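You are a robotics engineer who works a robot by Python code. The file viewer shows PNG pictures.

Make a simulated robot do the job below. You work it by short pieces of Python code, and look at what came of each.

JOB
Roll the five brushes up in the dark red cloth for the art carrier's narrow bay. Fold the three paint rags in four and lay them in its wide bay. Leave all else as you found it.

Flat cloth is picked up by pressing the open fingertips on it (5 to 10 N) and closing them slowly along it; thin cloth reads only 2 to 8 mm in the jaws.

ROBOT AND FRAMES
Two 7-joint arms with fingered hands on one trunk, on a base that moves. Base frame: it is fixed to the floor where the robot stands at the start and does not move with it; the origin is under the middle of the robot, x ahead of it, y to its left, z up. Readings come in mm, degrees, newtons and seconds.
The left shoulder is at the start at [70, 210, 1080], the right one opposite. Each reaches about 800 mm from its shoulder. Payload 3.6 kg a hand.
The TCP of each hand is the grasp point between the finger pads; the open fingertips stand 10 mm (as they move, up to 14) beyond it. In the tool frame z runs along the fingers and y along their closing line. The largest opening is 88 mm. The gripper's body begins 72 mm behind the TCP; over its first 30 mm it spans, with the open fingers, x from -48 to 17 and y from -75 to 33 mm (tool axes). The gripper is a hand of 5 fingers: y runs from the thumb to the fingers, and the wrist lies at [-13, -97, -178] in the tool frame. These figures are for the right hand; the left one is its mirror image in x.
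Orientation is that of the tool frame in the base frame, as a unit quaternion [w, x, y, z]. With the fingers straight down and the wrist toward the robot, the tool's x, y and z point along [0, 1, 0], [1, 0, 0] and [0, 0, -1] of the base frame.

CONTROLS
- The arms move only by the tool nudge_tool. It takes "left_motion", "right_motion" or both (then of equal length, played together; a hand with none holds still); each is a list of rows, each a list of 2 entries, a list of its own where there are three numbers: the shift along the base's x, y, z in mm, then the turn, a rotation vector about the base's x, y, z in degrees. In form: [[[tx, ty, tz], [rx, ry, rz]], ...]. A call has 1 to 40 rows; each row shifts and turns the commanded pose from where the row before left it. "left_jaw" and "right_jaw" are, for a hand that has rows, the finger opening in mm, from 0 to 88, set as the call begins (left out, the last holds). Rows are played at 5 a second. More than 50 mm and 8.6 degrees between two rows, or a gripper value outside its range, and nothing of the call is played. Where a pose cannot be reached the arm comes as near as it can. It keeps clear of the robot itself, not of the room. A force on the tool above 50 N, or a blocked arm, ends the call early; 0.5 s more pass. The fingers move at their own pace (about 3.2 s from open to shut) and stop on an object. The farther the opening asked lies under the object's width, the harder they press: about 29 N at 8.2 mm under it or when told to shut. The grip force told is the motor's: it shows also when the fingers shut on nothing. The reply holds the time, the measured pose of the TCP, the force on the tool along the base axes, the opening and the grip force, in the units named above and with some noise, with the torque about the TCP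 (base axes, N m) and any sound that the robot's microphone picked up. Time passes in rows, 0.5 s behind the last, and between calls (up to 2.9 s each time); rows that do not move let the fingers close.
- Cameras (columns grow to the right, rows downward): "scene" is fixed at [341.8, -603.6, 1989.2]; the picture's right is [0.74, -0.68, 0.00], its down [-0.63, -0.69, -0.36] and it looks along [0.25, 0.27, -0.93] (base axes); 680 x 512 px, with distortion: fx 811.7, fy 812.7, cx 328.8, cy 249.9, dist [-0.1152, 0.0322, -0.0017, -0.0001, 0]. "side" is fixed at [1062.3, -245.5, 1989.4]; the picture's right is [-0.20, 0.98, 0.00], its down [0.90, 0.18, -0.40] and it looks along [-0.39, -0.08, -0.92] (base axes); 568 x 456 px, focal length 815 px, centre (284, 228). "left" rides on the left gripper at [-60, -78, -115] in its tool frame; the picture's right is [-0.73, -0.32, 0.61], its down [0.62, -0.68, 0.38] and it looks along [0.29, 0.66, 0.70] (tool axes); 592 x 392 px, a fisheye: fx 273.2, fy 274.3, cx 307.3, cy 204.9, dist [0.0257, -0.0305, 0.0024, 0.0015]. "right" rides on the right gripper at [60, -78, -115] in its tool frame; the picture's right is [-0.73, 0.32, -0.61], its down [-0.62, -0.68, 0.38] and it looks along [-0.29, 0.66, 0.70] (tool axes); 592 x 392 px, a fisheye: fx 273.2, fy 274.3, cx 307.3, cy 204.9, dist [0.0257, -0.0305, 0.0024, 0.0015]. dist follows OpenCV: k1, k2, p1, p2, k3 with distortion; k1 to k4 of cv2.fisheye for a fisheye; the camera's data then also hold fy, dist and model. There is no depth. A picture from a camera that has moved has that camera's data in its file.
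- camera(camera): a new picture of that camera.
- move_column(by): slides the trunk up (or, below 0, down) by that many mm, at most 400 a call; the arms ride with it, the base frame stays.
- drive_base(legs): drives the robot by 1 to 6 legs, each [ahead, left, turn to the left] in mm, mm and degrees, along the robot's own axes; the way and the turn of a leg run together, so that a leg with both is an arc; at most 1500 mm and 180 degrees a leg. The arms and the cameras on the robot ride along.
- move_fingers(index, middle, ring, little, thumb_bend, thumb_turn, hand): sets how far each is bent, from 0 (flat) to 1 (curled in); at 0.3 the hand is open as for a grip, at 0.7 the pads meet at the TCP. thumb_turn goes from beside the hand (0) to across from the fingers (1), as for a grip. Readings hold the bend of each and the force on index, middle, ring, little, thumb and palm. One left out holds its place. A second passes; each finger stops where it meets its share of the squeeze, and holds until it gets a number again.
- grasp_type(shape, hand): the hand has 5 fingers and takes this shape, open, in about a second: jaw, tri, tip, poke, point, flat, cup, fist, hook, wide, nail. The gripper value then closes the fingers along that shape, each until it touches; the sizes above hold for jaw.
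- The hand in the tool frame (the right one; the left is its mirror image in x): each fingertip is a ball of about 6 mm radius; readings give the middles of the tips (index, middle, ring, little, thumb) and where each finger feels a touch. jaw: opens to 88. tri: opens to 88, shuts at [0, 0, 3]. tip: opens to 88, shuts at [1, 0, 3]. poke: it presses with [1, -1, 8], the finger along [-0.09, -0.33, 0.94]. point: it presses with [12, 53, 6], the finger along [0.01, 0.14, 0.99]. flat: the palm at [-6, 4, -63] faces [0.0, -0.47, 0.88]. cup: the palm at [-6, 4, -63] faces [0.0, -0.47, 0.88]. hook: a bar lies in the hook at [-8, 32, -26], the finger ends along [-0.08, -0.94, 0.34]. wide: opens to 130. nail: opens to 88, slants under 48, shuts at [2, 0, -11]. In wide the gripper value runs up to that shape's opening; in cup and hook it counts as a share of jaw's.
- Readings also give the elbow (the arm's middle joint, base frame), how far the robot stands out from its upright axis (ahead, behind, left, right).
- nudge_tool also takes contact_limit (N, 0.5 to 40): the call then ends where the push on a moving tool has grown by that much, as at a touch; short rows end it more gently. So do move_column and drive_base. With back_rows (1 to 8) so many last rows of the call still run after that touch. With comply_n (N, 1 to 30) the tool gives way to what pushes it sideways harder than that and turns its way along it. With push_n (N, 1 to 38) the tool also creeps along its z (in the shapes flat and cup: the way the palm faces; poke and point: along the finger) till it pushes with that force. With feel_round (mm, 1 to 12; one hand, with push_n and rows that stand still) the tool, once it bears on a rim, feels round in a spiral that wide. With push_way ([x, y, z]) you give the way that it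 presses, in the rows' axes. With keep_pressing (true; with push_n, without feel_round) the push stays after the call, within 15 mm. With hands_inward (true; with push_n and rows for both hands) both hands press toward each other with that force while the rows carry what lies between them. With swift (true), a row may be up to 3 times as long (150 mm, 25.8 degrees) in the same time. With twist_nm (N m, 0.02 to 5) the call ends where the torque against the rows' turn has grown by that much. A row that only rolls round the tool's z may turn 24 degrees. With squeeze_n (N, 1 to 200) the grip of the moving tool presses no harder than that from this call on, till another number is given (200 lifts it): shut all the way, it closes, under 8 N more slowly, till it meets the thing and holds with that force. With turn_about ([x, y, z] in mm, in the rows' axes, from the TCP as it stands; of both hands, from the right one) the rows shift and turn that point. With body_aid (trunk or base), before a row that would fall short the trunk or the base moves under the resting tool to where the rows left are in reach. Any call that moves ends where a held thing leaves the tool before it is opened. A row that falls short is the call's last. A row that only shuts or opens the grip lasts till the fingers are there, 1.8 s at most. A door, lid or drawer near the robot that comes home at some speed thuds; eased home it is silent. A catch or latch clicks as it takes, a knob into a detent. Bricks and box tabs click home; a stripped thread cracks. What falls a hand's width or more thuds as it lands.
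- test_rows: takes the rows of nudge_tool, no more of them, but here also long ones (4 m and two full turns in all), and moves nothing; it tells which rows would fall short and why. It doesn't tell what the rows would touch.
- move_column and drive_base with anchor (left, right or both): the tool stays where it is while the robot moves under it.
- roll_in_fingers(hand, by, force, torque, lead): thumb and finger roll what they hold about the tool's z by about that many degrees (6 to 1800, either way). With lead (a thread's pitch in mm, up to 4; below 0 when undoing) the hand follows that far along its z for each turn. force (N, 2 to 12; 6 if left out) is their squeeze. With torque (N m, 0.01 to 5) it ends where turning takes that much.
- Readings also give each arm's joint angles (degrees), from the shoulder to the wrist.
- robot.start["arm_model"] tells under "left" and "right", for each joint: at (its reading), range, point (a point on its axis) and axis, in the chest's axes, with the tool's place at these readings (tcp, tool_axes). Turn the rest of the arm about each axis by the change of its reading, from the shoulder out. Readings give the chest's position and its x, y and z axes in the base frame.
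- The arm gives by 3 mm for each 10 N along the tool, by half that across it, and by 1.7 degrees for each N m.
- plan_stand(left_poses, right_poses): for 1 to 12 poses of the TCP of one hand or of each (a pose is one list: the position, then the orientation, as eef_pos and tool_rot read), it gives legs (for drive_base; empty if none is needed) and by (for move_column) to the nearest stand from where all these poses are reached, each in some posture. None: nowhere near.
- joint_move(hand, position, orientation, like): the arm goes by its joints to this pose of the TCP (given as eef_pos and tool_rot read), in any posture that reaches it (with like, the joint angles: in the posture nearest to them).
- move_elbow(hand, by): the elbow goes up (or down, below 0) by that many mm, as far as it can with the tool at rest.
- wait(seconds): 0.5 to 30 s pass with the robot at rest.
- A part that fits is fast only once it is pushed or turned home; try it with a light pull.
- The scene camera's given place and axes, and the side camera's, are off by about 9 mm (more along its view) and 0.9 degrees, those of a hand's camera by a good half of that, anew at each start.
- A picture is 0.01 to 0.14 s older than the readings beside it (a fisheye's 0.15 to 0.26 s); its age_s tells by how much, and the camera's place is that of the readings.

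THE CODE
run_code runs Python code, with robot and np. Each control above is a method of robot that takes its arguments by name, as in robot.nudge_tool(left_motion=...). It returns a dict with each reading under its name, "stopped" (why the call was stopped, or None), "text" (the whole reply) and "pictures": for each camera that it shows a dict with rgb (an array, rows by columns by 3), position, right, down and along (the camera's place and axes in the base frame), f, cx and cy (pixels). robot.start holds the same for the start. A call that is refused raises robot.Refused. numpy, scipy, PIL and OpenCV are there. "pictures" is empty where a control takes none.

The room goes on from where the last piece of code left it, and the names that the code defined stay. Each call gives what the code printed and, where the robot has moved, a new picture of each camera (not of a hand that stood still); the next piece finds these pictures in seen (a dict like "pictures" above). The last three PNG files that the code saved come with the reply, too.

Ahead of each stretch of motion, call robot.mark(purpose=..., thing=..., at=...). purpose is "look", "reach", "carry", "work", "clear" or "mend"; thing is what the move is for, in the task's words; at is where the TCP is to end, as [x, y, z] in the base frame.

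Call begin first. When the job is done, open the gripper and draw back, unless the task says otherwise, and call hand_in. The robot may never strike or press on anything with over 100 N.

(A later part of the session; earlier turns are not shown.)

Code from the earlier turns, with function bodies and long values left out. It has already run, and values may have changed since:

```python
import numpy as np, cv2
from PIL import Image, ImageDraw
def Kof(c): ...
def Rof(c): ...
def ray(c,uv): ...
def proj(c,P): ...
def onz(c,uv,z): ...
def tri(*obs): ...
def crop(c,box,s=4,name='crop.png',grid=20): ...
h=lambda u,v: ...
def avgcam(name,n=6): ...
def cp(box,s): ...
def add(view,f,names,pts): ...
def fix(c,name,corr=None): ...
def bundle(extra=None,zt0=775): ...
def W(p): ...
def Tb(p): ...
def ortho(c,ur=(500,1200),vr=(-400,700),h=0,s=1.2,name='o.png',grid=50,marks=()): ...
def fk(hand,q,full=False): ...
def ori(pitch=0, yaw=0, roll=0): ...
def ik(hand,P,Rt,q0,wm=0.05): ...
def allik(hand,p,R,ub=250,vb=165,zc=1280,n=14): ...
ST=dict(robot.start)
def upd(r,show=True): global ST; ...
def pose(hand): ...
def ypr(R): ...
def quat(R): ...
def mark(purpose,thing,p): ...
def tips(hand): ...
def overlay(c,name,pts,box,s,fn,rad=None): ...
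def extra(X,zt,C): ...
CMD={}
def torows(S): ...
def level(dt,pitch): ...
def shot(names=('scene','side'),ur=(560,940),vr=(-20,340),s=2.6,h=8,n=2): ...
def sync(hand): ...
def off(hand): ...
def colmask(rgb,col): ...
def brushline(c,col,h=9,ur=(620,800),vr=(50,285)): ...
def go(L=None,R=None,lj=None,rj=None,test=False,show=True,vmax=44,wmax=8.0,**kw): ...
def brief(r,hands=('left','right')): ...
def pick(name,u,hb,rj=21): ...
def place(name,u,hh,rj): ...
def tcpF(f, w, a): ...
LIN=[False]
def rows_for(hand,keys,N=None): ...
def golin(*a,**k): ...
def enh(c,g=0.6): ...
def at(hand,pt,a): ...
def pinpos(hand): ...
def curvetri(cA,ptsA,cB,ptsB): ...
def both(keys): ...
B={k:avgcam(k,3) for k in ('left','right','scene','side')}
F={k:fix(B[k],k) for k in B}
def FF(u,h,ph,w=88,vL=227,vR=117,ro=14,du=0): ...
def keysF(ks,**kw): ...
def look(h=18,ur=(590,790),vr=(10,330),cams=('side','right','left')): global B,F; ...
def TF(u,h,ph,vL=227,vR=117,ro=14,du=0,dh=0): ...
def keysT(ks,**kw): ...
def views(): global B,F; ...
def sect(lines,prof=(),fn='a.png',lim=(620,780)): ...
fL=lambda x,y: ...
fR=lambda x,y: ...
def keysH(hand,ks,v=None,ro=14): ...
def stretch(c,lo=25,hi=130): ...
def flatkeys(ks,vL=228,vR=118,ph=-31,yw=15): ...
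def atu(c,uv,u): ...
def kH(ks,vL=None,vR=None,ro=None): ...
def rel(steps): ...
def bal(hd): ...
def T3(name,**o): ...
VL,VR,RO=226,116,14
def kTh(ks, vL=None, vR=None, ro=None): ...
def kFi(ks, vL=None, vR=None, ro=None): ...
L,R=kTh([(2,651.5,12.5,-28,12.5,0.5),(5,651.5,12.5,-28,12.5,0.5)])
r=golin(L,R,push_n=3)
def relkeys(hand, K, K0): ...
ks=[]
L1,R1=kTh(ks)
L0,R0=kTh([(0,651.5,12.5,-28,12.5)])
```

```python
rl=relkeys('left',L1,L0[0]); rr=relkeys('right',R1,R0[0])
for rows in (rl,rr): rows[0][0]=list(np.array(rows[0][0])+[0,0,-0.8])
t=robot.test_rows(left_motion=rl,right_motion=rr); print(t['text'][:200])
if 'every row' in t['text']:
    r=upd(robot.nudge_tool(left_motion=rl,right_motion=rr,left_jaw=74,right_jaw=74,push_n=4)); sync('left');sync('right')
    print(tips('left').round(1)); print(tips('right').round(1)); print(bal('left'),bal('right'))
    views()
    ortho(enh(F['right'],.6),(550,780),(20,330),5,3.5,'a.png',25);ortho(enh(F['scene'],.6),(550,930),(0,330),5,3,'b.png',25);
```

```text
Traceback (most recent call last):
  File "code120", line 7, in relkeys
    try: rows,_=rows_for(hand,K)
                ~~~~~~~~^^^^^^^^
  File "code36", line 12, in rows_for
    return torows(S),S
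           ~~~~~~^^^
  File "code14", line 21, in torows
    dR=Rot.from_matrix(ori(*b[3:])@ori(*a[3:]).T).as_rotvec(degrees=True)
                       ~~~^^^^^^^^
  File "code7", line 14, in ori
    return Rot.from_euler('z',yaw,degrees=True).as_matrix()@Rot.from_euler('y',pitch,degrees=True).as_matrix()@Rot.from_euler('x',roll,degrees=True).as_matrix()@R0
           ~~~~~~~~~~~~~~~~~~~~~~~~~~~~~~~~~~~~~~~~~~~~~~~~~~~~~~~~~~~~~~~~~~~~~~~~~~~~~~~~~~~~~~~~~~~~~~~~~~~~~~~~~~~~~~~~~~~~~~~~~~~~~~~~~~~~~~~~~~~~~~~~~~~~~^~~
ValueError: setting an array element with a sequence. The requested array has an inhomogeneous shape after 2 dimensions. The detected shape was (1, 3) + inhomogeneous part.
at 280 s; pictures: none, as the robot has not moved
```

```python
KR0=R0; KL0=L0
R0=np.array([[0,1,0],[1,0,0],[0,0,-1.]]).T
print(ypr(pose('left')[1]).round(1))
rl=relkeys('left',L1,KL0[0]); rr=relkeys('right',R1,KR0[0])
for rows in (rl,rr): rows[0][0]=list(np.array(rows[0][0])+[0,0,-0.8])
print(np.round(np.array(rl).reshape(-1,6),1))
t=robot.test_rows(left_motion=rl,right_motion=rr); print(t['text'][:200])
if 'every row' in t['text']:
    r=upd(robot.nudge_tool(left_motion=rl,right_motion=rr,left_jaw=74,right_jaw=74,push_n=4)); sync('left');sync('right')
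    print(tips('left').round(1)); print(tips('right').round(1)); print(bal('left'),bal('right'))
    views()
    ortho(enh(F['right'],.6),(550,780),(20,330),5,3.5,'a.png',25);ortho(enh(F['scene'],.6),(550,930),(0,330),5,3,'b.png',25);
```

```text
[-27.9   0.3 -14. ]
[[-0.7  0.2 -0.3  0.2  0.5  0. ]
 [-2.7  0.8  0.1  1.4  4.5  0. ]
 [-2.6  0.8  0.   1.   3.1 -0. ]
 [-2.6  0.8  0.   0.7  2.3  0. ]
 [-2.6  0.8  0.   0.6  1.8  0. ]
 [-2.6  0.8  0.   0.4  1.4 -0. ]
 [-2.6  0.8  0.   0.4  1.2 -0. ]
 [-2.6  0.8  0.   0.3  1.   0. ]
 [-2.6  0.8  0.   0.3  0.8 -0. ]
 [-2.6  0.8  0.   0.2  0.7  0. ]
 [-2.6  0.8  0.   0.2  0.6 -0. ]
 [-2.3  0.7  0.   0.2  0.5 -0. ]
 [ 0.   0.   0.   0.   0.   0. ]]
every row is in reach
left fingertips at the last pose, as now bent (base frame): [[680.0, 19.0, 816.0], [685.0, 31.0, 812.0], [690.0, 45.0, 812.0], [695.0, 59.0, 819.0], [659.0, 30.0, 812.0]]
right f
t 282.8 stopped None
 L p [631.  226.   19.6] pyr [ -8.1   0.3 -14.1] F [-0.5 -0.1  4.7] w 72.0 g 0.0 ff [0.0, 0.0, 0.0, 0.0, 2.9, 0.1] q [49, 34, -116, 106, -17, -64, 126] touch [None, None, None, None, [4.0, -48.2, 8.6]]
 R p [632.  115.3  21.2] pyr [-8.8 -0.1 13.9] F [-0.4  0.5  4.9] w 71.5 g 0.1 ff [0.1, 0.1, 4.7, 0.0, 0.0, 0.1] q [49, 32, -116, 106, -16, -66, 125] touch [None, None, [-26.3, 48.8, 5.2], None, None]
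[[673.3 220.6  22.9]
 [673.5 233.9  20.4]
 [674.  248.4  19.5]
 [673.  264.2  29.1]
 [587.6 225.5  11.7]]
[[675.  120.7  24.7]
 [676.1 107.3  22.3]
 [677.7  92.5  22.4]
 [672.9  76.9  32.1]
 [590.2 117.4  12.7]]
(array([-0.5, -0.1,  4.7]), array([0.1, 0.3, 0. ]), np.float64(-55.3)) (array([-0.4,  0.5,  4.9]), array([-0.1, -0.3, -0. ]), np.float64(56.3))
at 283 s; pictures: scene, right, left, side, c.png, a.png, b.png
```

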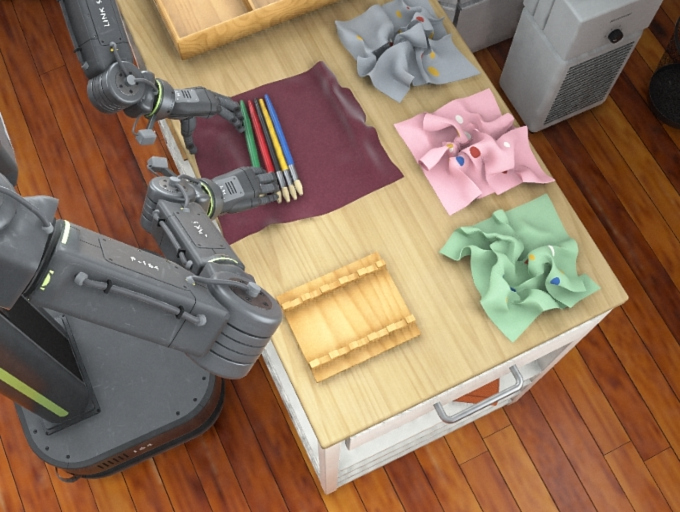

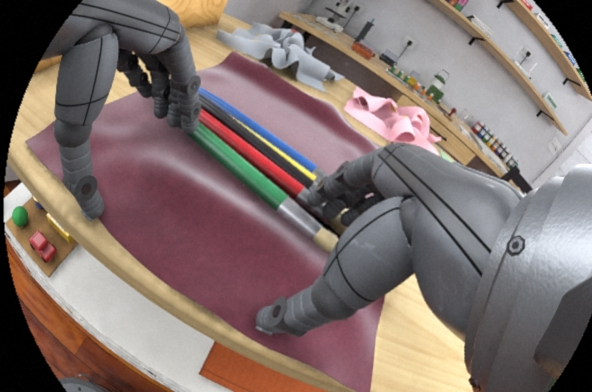

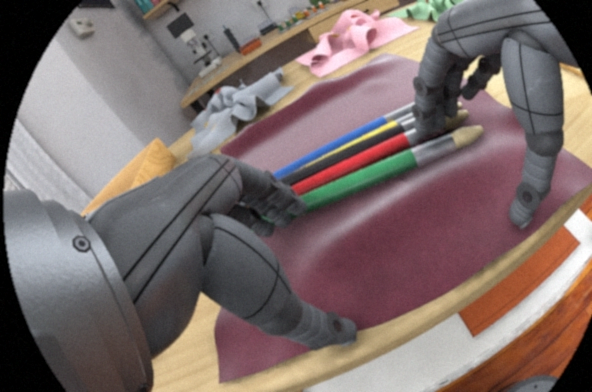

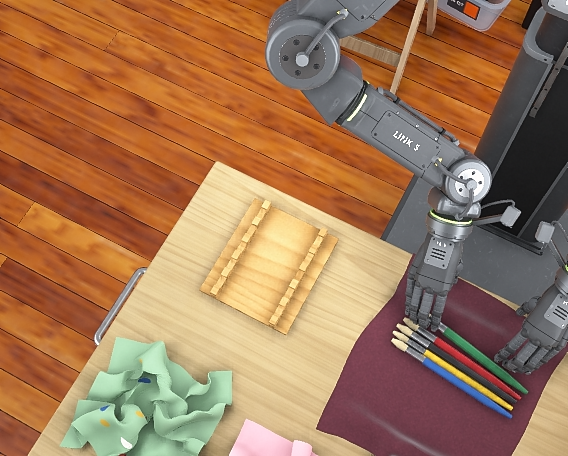

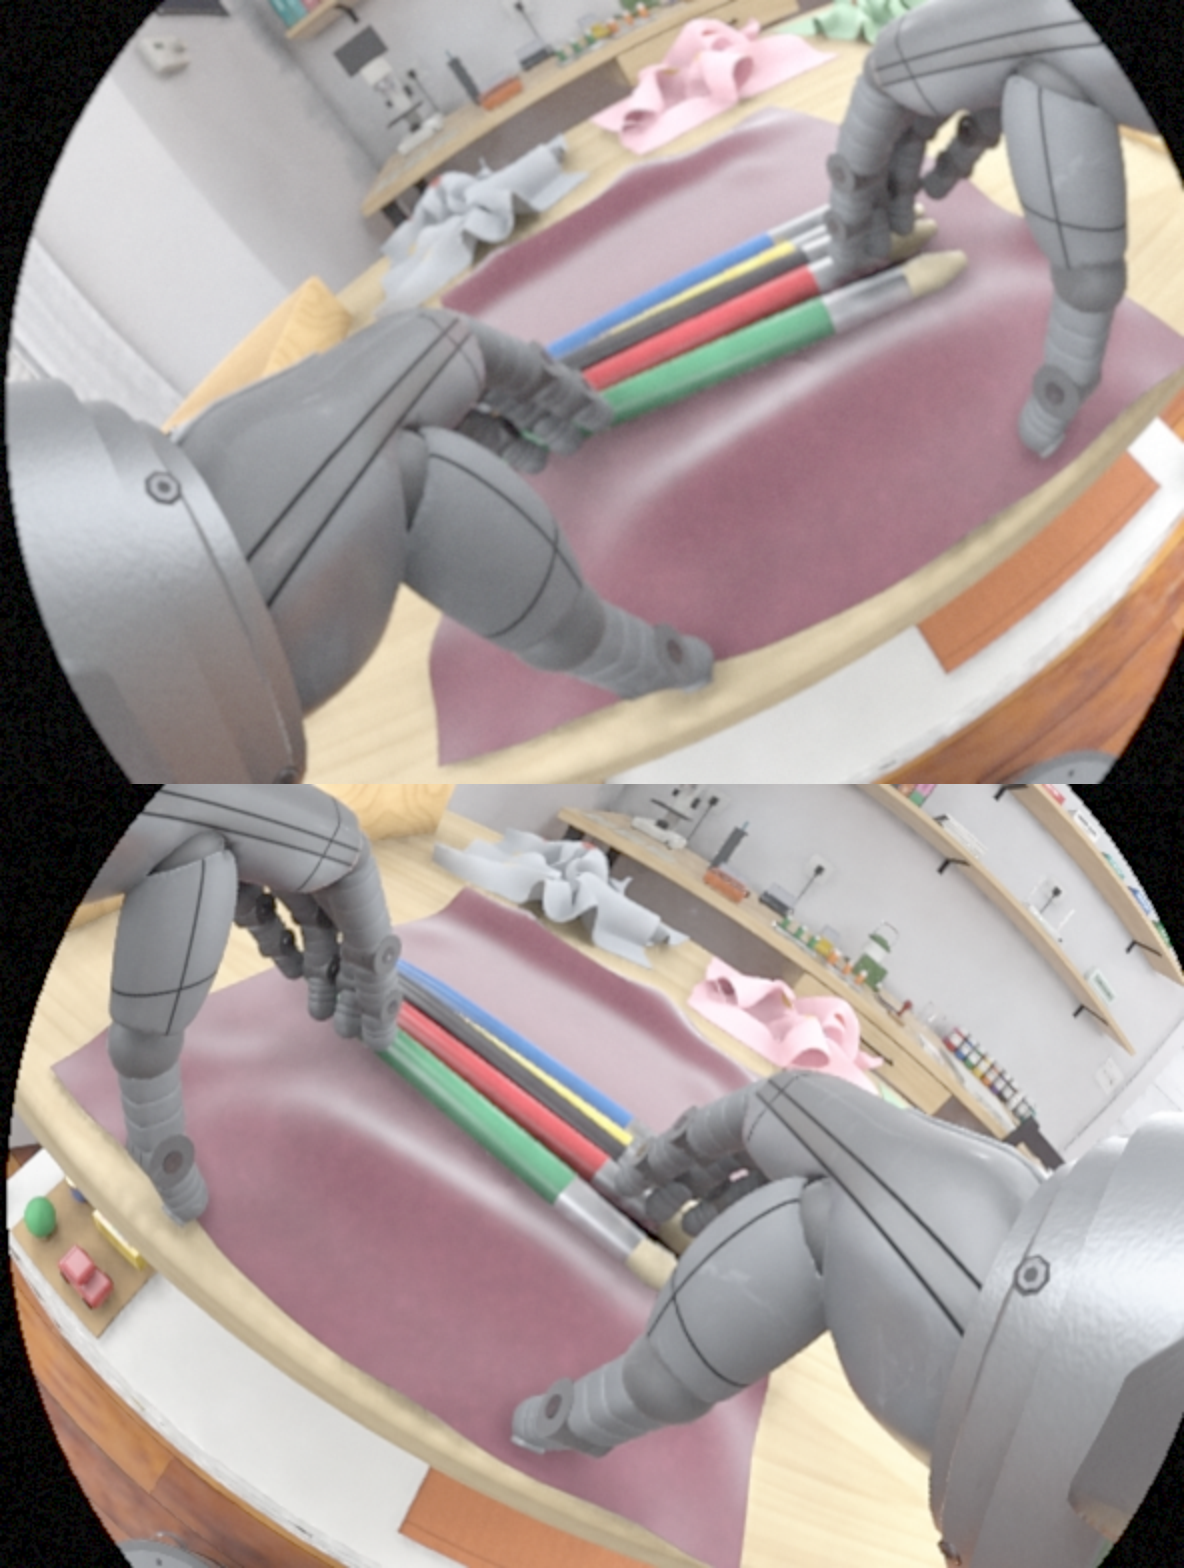

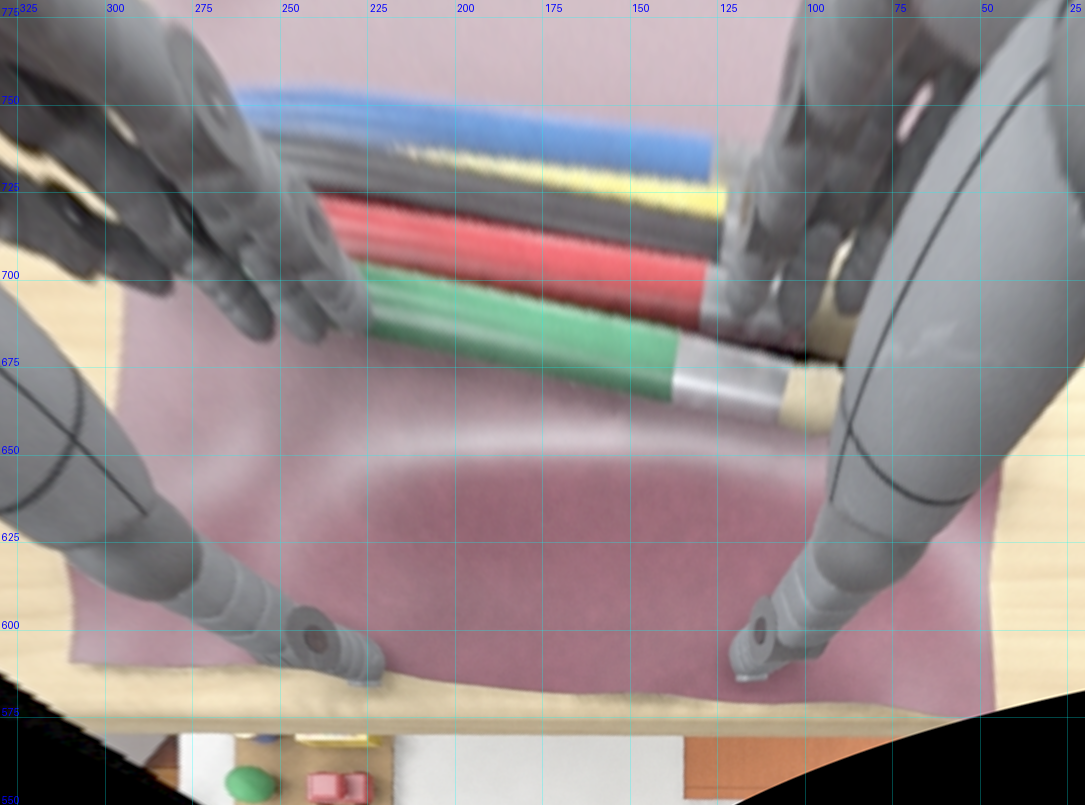

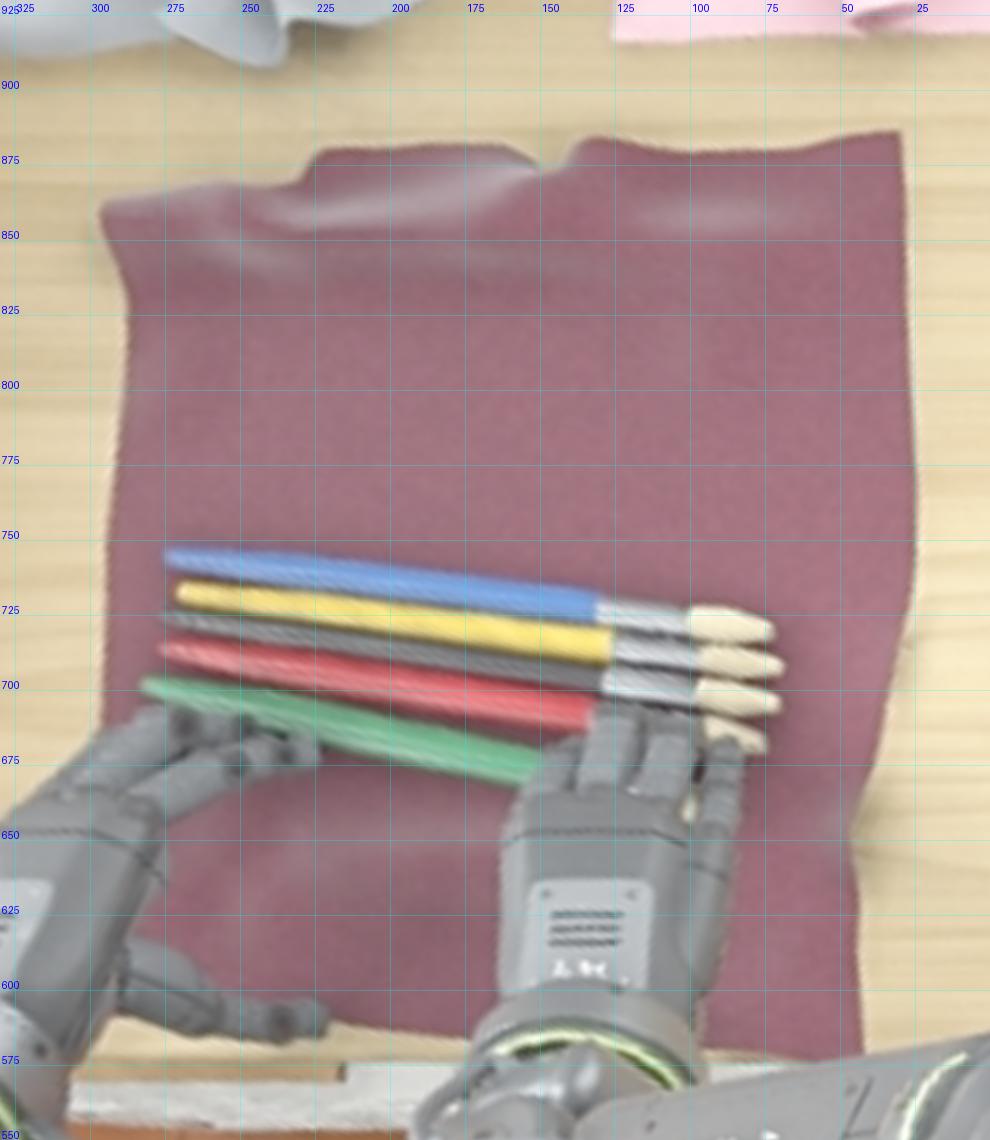

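```python
VL,VR,RO=255,95,0
Lk,Rk=kFi([(2,672,38,-8,66),(6,640,38,2,42),(9,626,20,8,30,0),(10,624,13,9,30,2)])
Lk[0]=(2,np.array(CMD['left'][0])+[0,2,16],(-8,0,-13)); Rk[0]=(2,np.array(CMD['right'][0])+[0,-2,16],(-8,0,13))
mark('mend','draw the near edge of the dark red cloth over the table edge',Lk[-1][1])
r=go(Lk,Rk,test=True)
if 'every row' in r['text']:
    r=go(Lk,Rk,lj=30,rj=30)
    print(tips('left').round(1)); print(tips('right').round(1))
    ml=rel([(0,0,-1.5),(0,0,-.5),(0,0,0),(-4,0,0)]+[(-7,0,0)]*5+[(-2,0,0)]); mr=rel([(0,0,-1.5),(0,0,-.5),(0,0,0),(-3,0,0)]+[(-5.6,0,0)]*5+[(-2,0,0)])
    r=upd(robot.nudge_tool(left_motion=ml,right_motion=mr,push_n=3)); sync('left');sync('right')
    print(tips('left').round(1)); print(tips('right').round(1))
    views()
    ortho(enh(F['right'],.6),(520,780),(20,330),3,3.5,'a.png',25);ortho(enh(F['side'],.6),(520,900),(0,330),5,3,'b.png',25);
```

```text
10 every row is in reach
left fingertips at the last pose, as now bent (base frame): [[692.0, 46.0, 806.0], [696.0, 59.0, 807.0], [702.0, 72.0, 810.0], [707.0, 84.0, 823.0], [612.0, 76.0, 821.0]]
right fingertips at the last pose, as now bent (base frame): [[645.0, -96.0, 804.0], [641.0, -109.0, 805.0], [639.0, -123.0, 807.0], [635.0, -135.0, 821.0], [563.0, -74.0, 820.0]]
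t 285.4 stopped None
 L p [606.1 254.4  19.6] pyr [ 8.6 -0.1  0.2] F [ 0.1 -0.2  1. ] w 29.3 g 0.0 ff [0.0, 0.1, 0.1, 0.0, 0.0, 0.0] q [56, 33, -116, 110, 12, -70, 107] touch None
 R p [602.9  94.9  18.7] pyr [ 9.8 -0.1  0.2] F [ 0.9  0.2 -0.5] w 31.7 g 0.1 ff [0.0, 0.0, 0.1, 0.0, 0.1, 0.0] q [55, 30, -114, 108, 14, -71, 107] touch None
[[626.3 249.   14. ]
 [626.1 262.8  12.8]
 [626.6 276.8  16.1]
 [630.3 290.2  27.2]
 [583.8 254.7  19. ]]
[[622.8 100.4  11.8]
 [623.7  85.2  12.2]
 [624.3  71.9  14.6]
 [626.8  58.9  24.5]
 [581.6  94.5  20.1]]
t 287.8 stopped None
 L p [565.5 254.1  17.8] pyr [ 8.4 -0.1  0.2] F [ 1.  -0.8  2.6] w 29.5 g 0.1 ff [0.1, 0.0, 0.1, 0.1, 0.0, 0.0] q [52, 34, -117, 114, 7, -75, 110] touch None
 R p [570.1  95.1  17.9] pyr [9.8 0.1 0.1] F [ 0.9 -0.1 -1.4] w 31.2 g 0.1 ff [0.0, 0.0, 0.0, 0.1, 0.0, 0.0] q [52, 30, -115, 112, 10, -75, 109] touch None
[[585.8 248.6  12.3]
 [585.6 262.4  11. ]
 [586.1 276.4  14.3]
 [589.8 289.9  25.5]
 [543.3 254.3  17.1]]
[[589.1  99.7  11.3]
 [589.7  87.1  11. ]
 [591.6  72.3  13.9]
 [594.2  59.3  23.8]
 [548.8  94.7  19.3]]
at 288 s; pictures: scene, right, left, side, c.png, a.png, b.png
```

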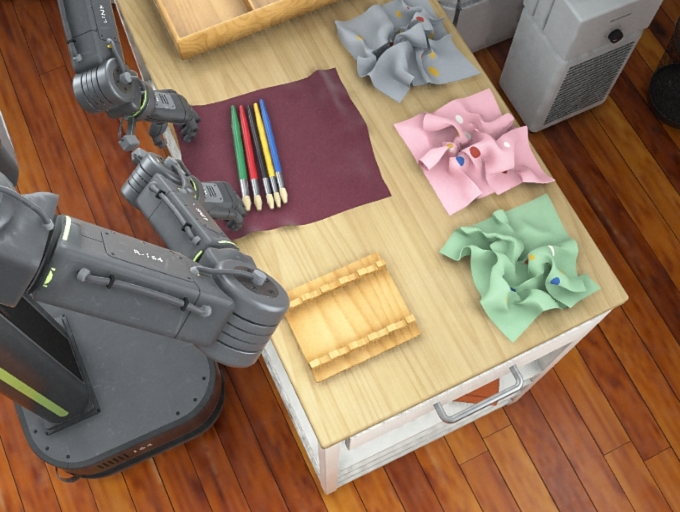

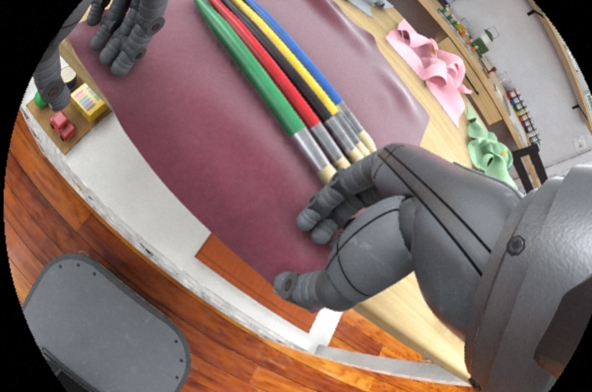

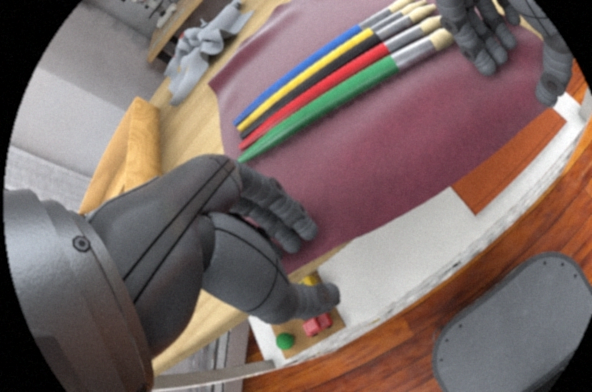

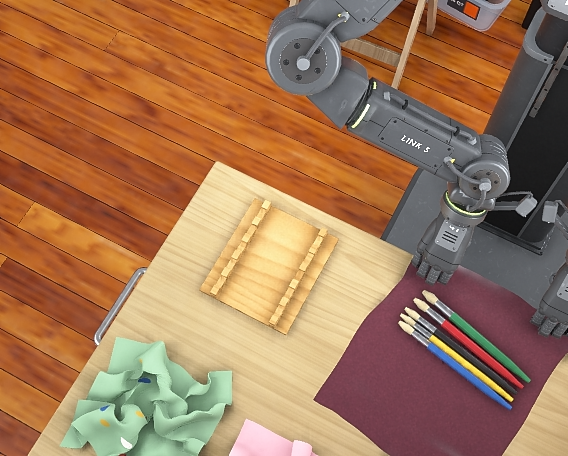

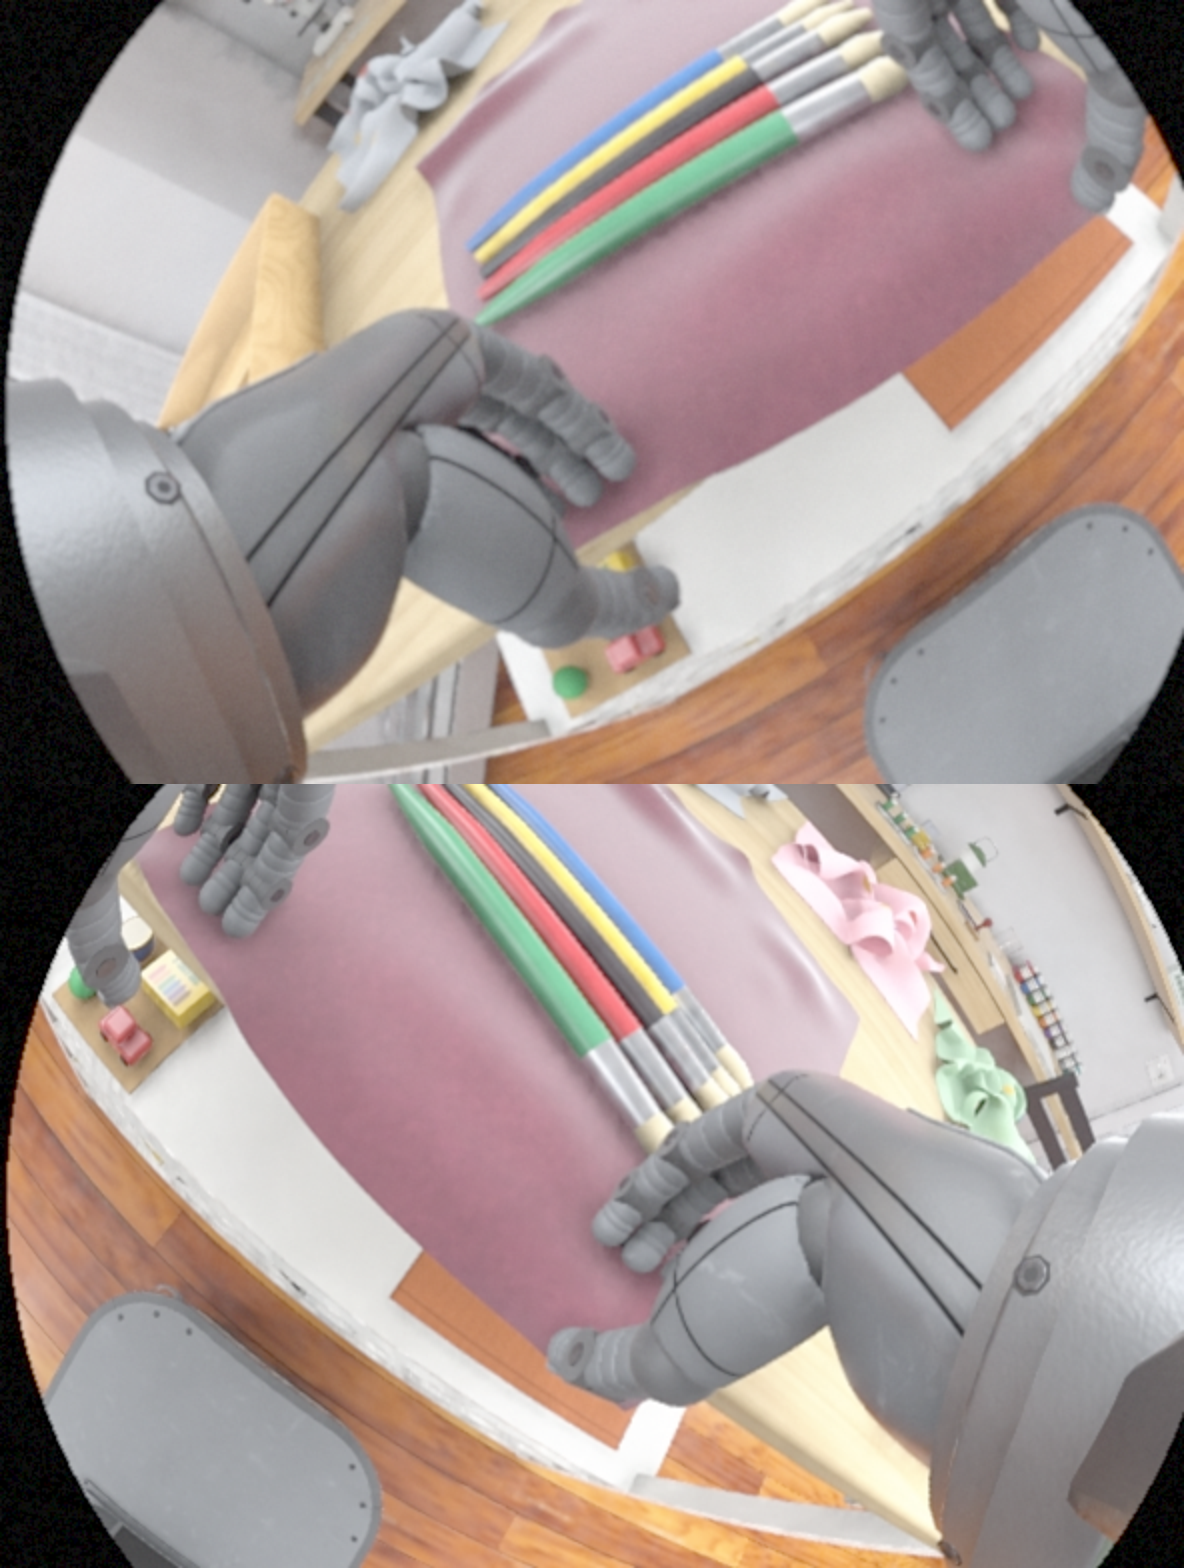

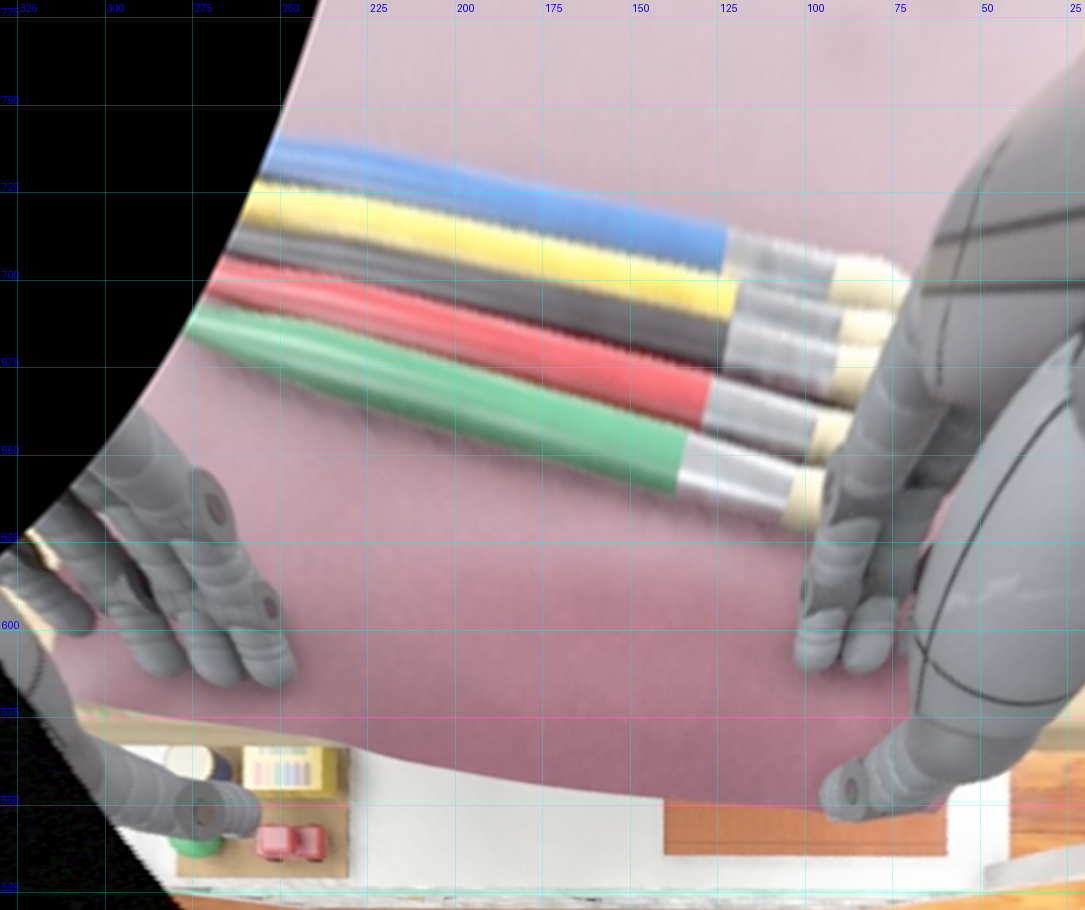

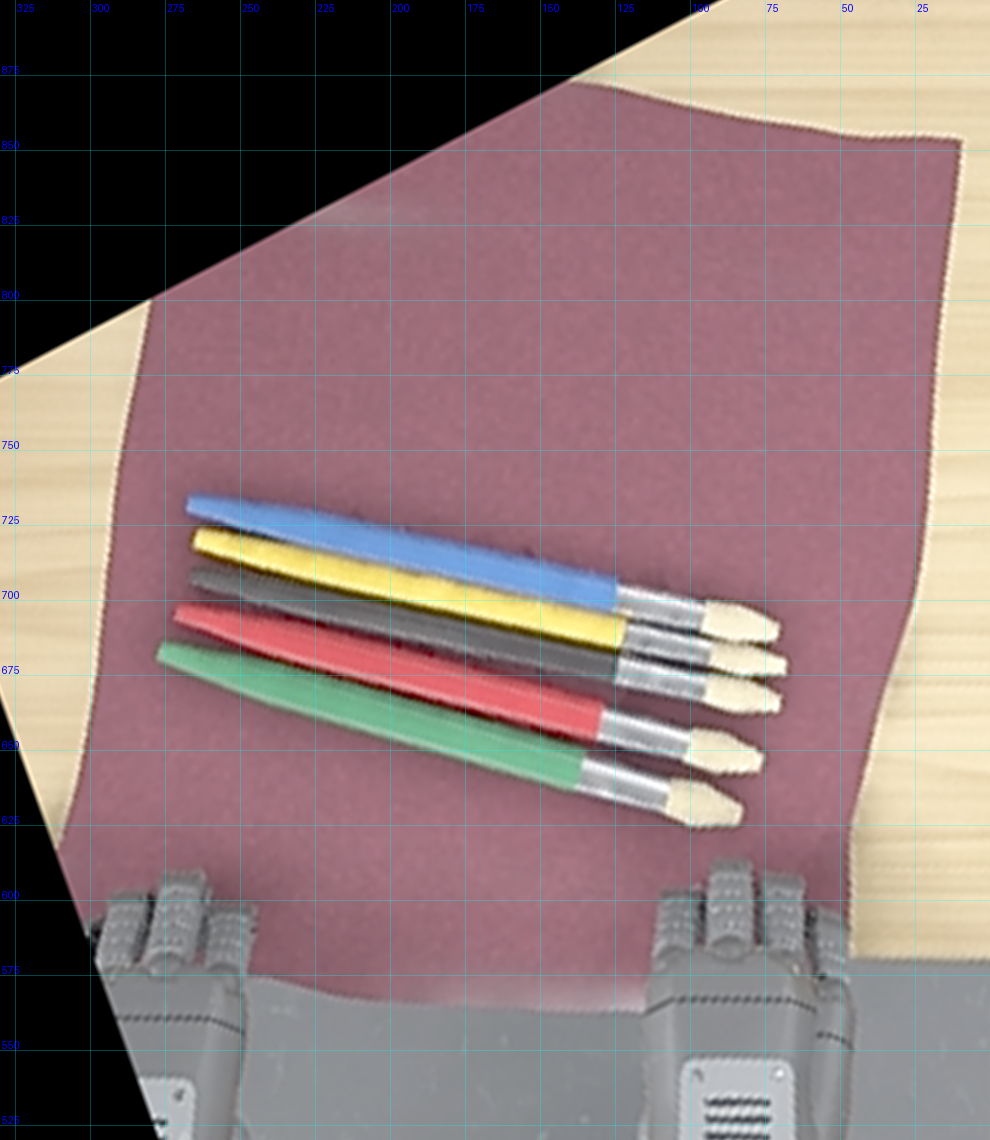

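```python
views()
```

```text
at 288 s; pictures: a.png, b.png, c.png
```

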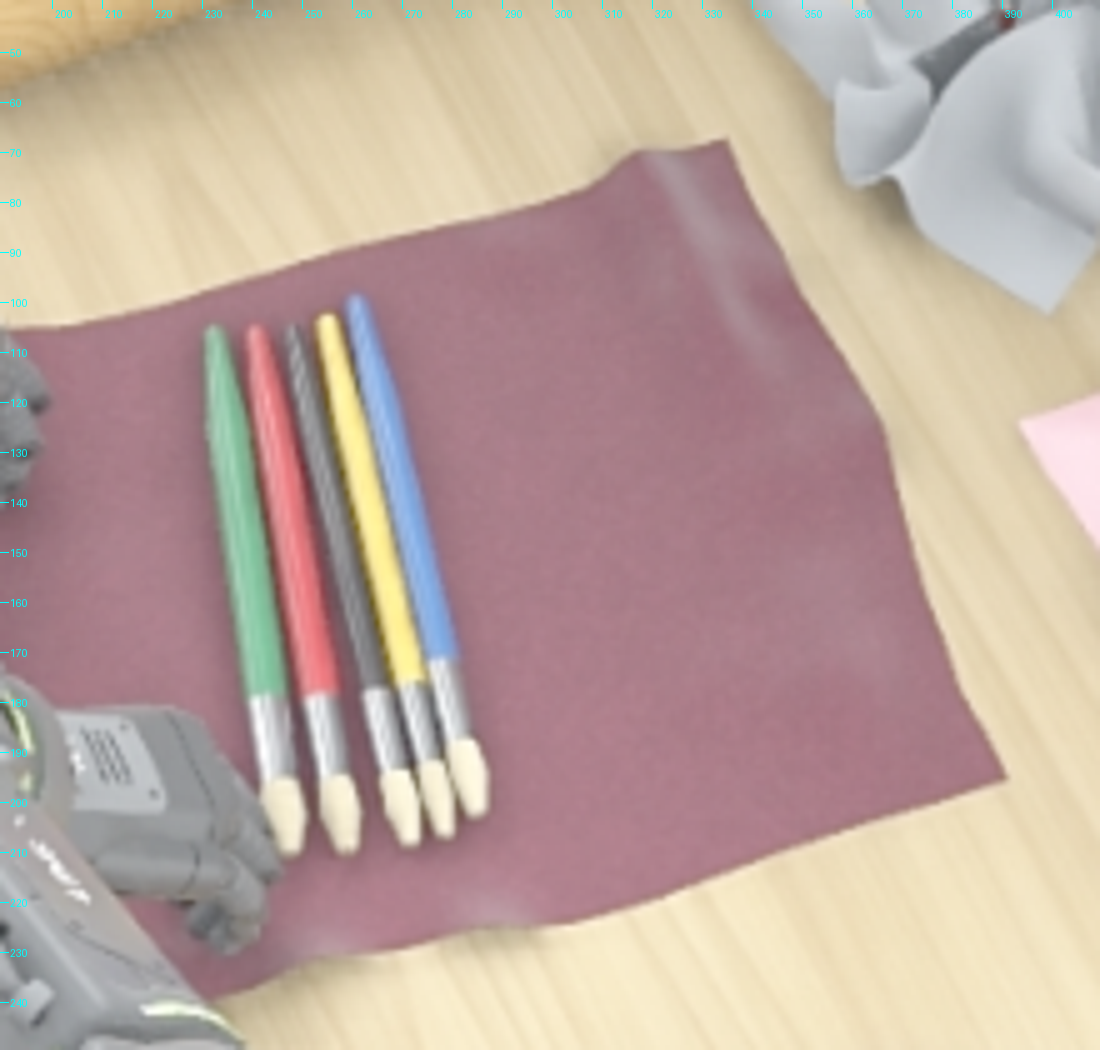

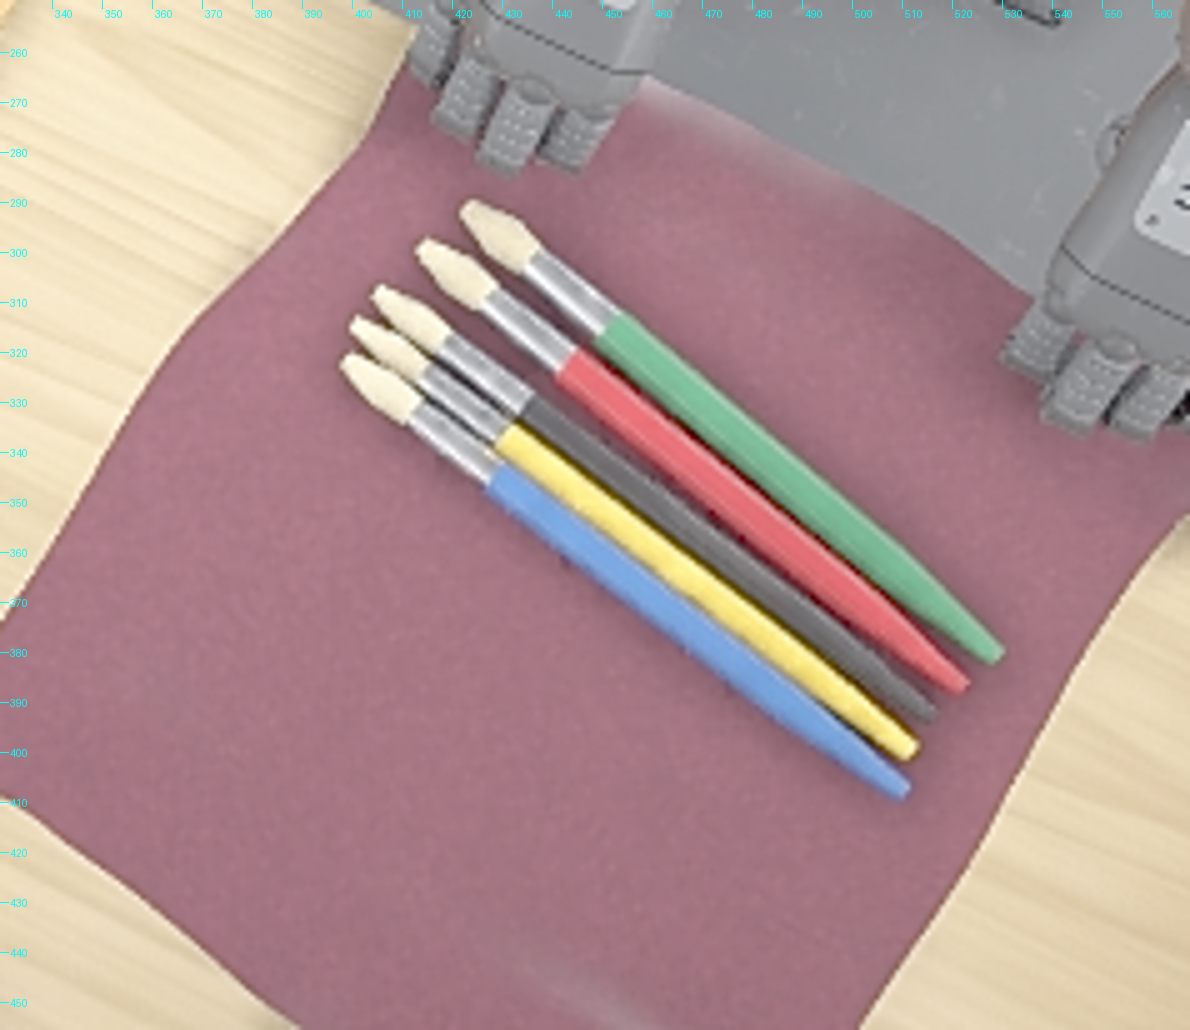

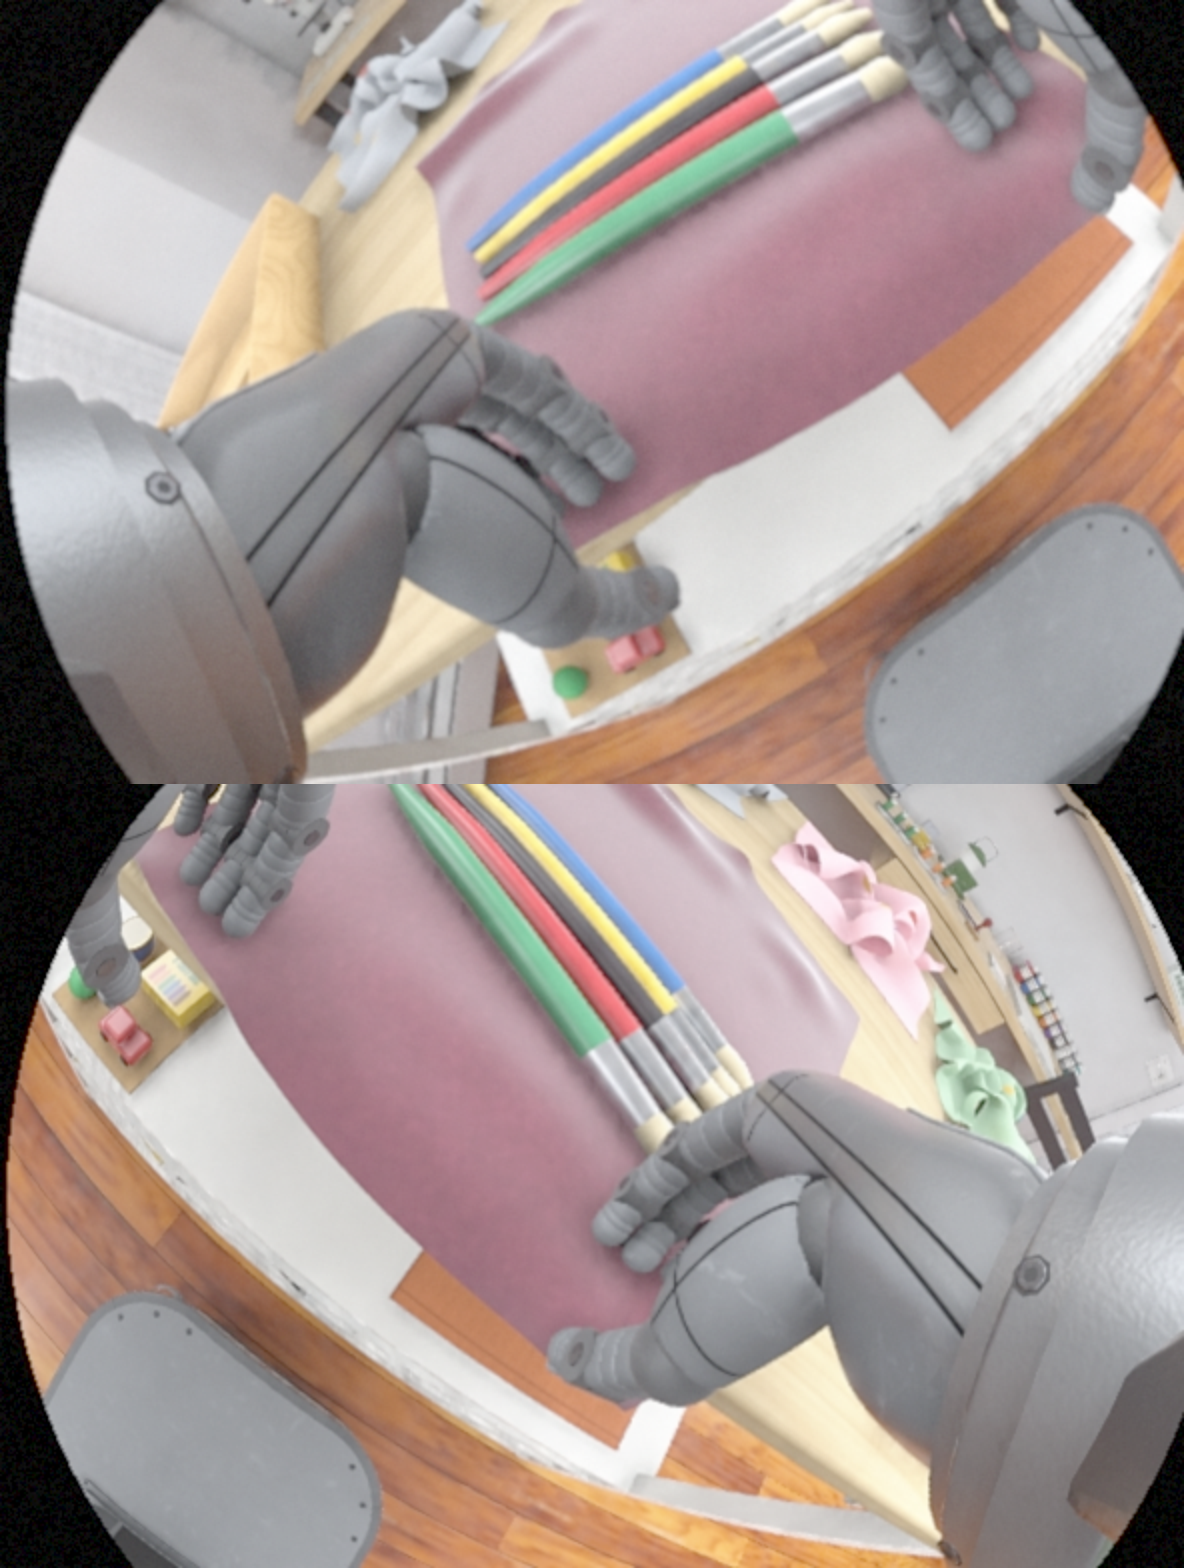

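```python
Image.fromarray(B['scene']['rgb']).resize((1360,1024),Image.BICUBIC).save('a.png')
Image.fromarray(B['side']['rgb']).resize((1136,912),Image.BICUBIC).save('b.png')
ortho(enh(F['scene'],.7),(520,1140),(-340,800),3,1.2,'c.png',50)
brief(ST)
```

```text
t 287.8 stopped None
 L p [565.5 254.1  17.8] pyr [ 8.4 -0.1  0.2] F [ 1.  -0.8  2.6] w 29.5 g 0.1 ff [0.1, 0.0, 0.1, 0.1, 0.0, 0.0] q [52, 34, -117, 114, 7, -75, 110] touch [None, None, None, None, [4.0, -48.2, 8.6]]
 R p [570.1  95.1  17.9] pyr [9.8 0.1 0.1] F [ 0.9 -0.1 -1.4] w 31.2 g 0.1 ff [0.0, 0.0, 0.0, 0.1, 0.0, 0.0] q [52, 30, -115, 112, 10, -75, 109] touch [None, None, [-26.3, 48.8, 5.2], None, None]
at 288 s; pictures: a.png, b.png, c.png
```

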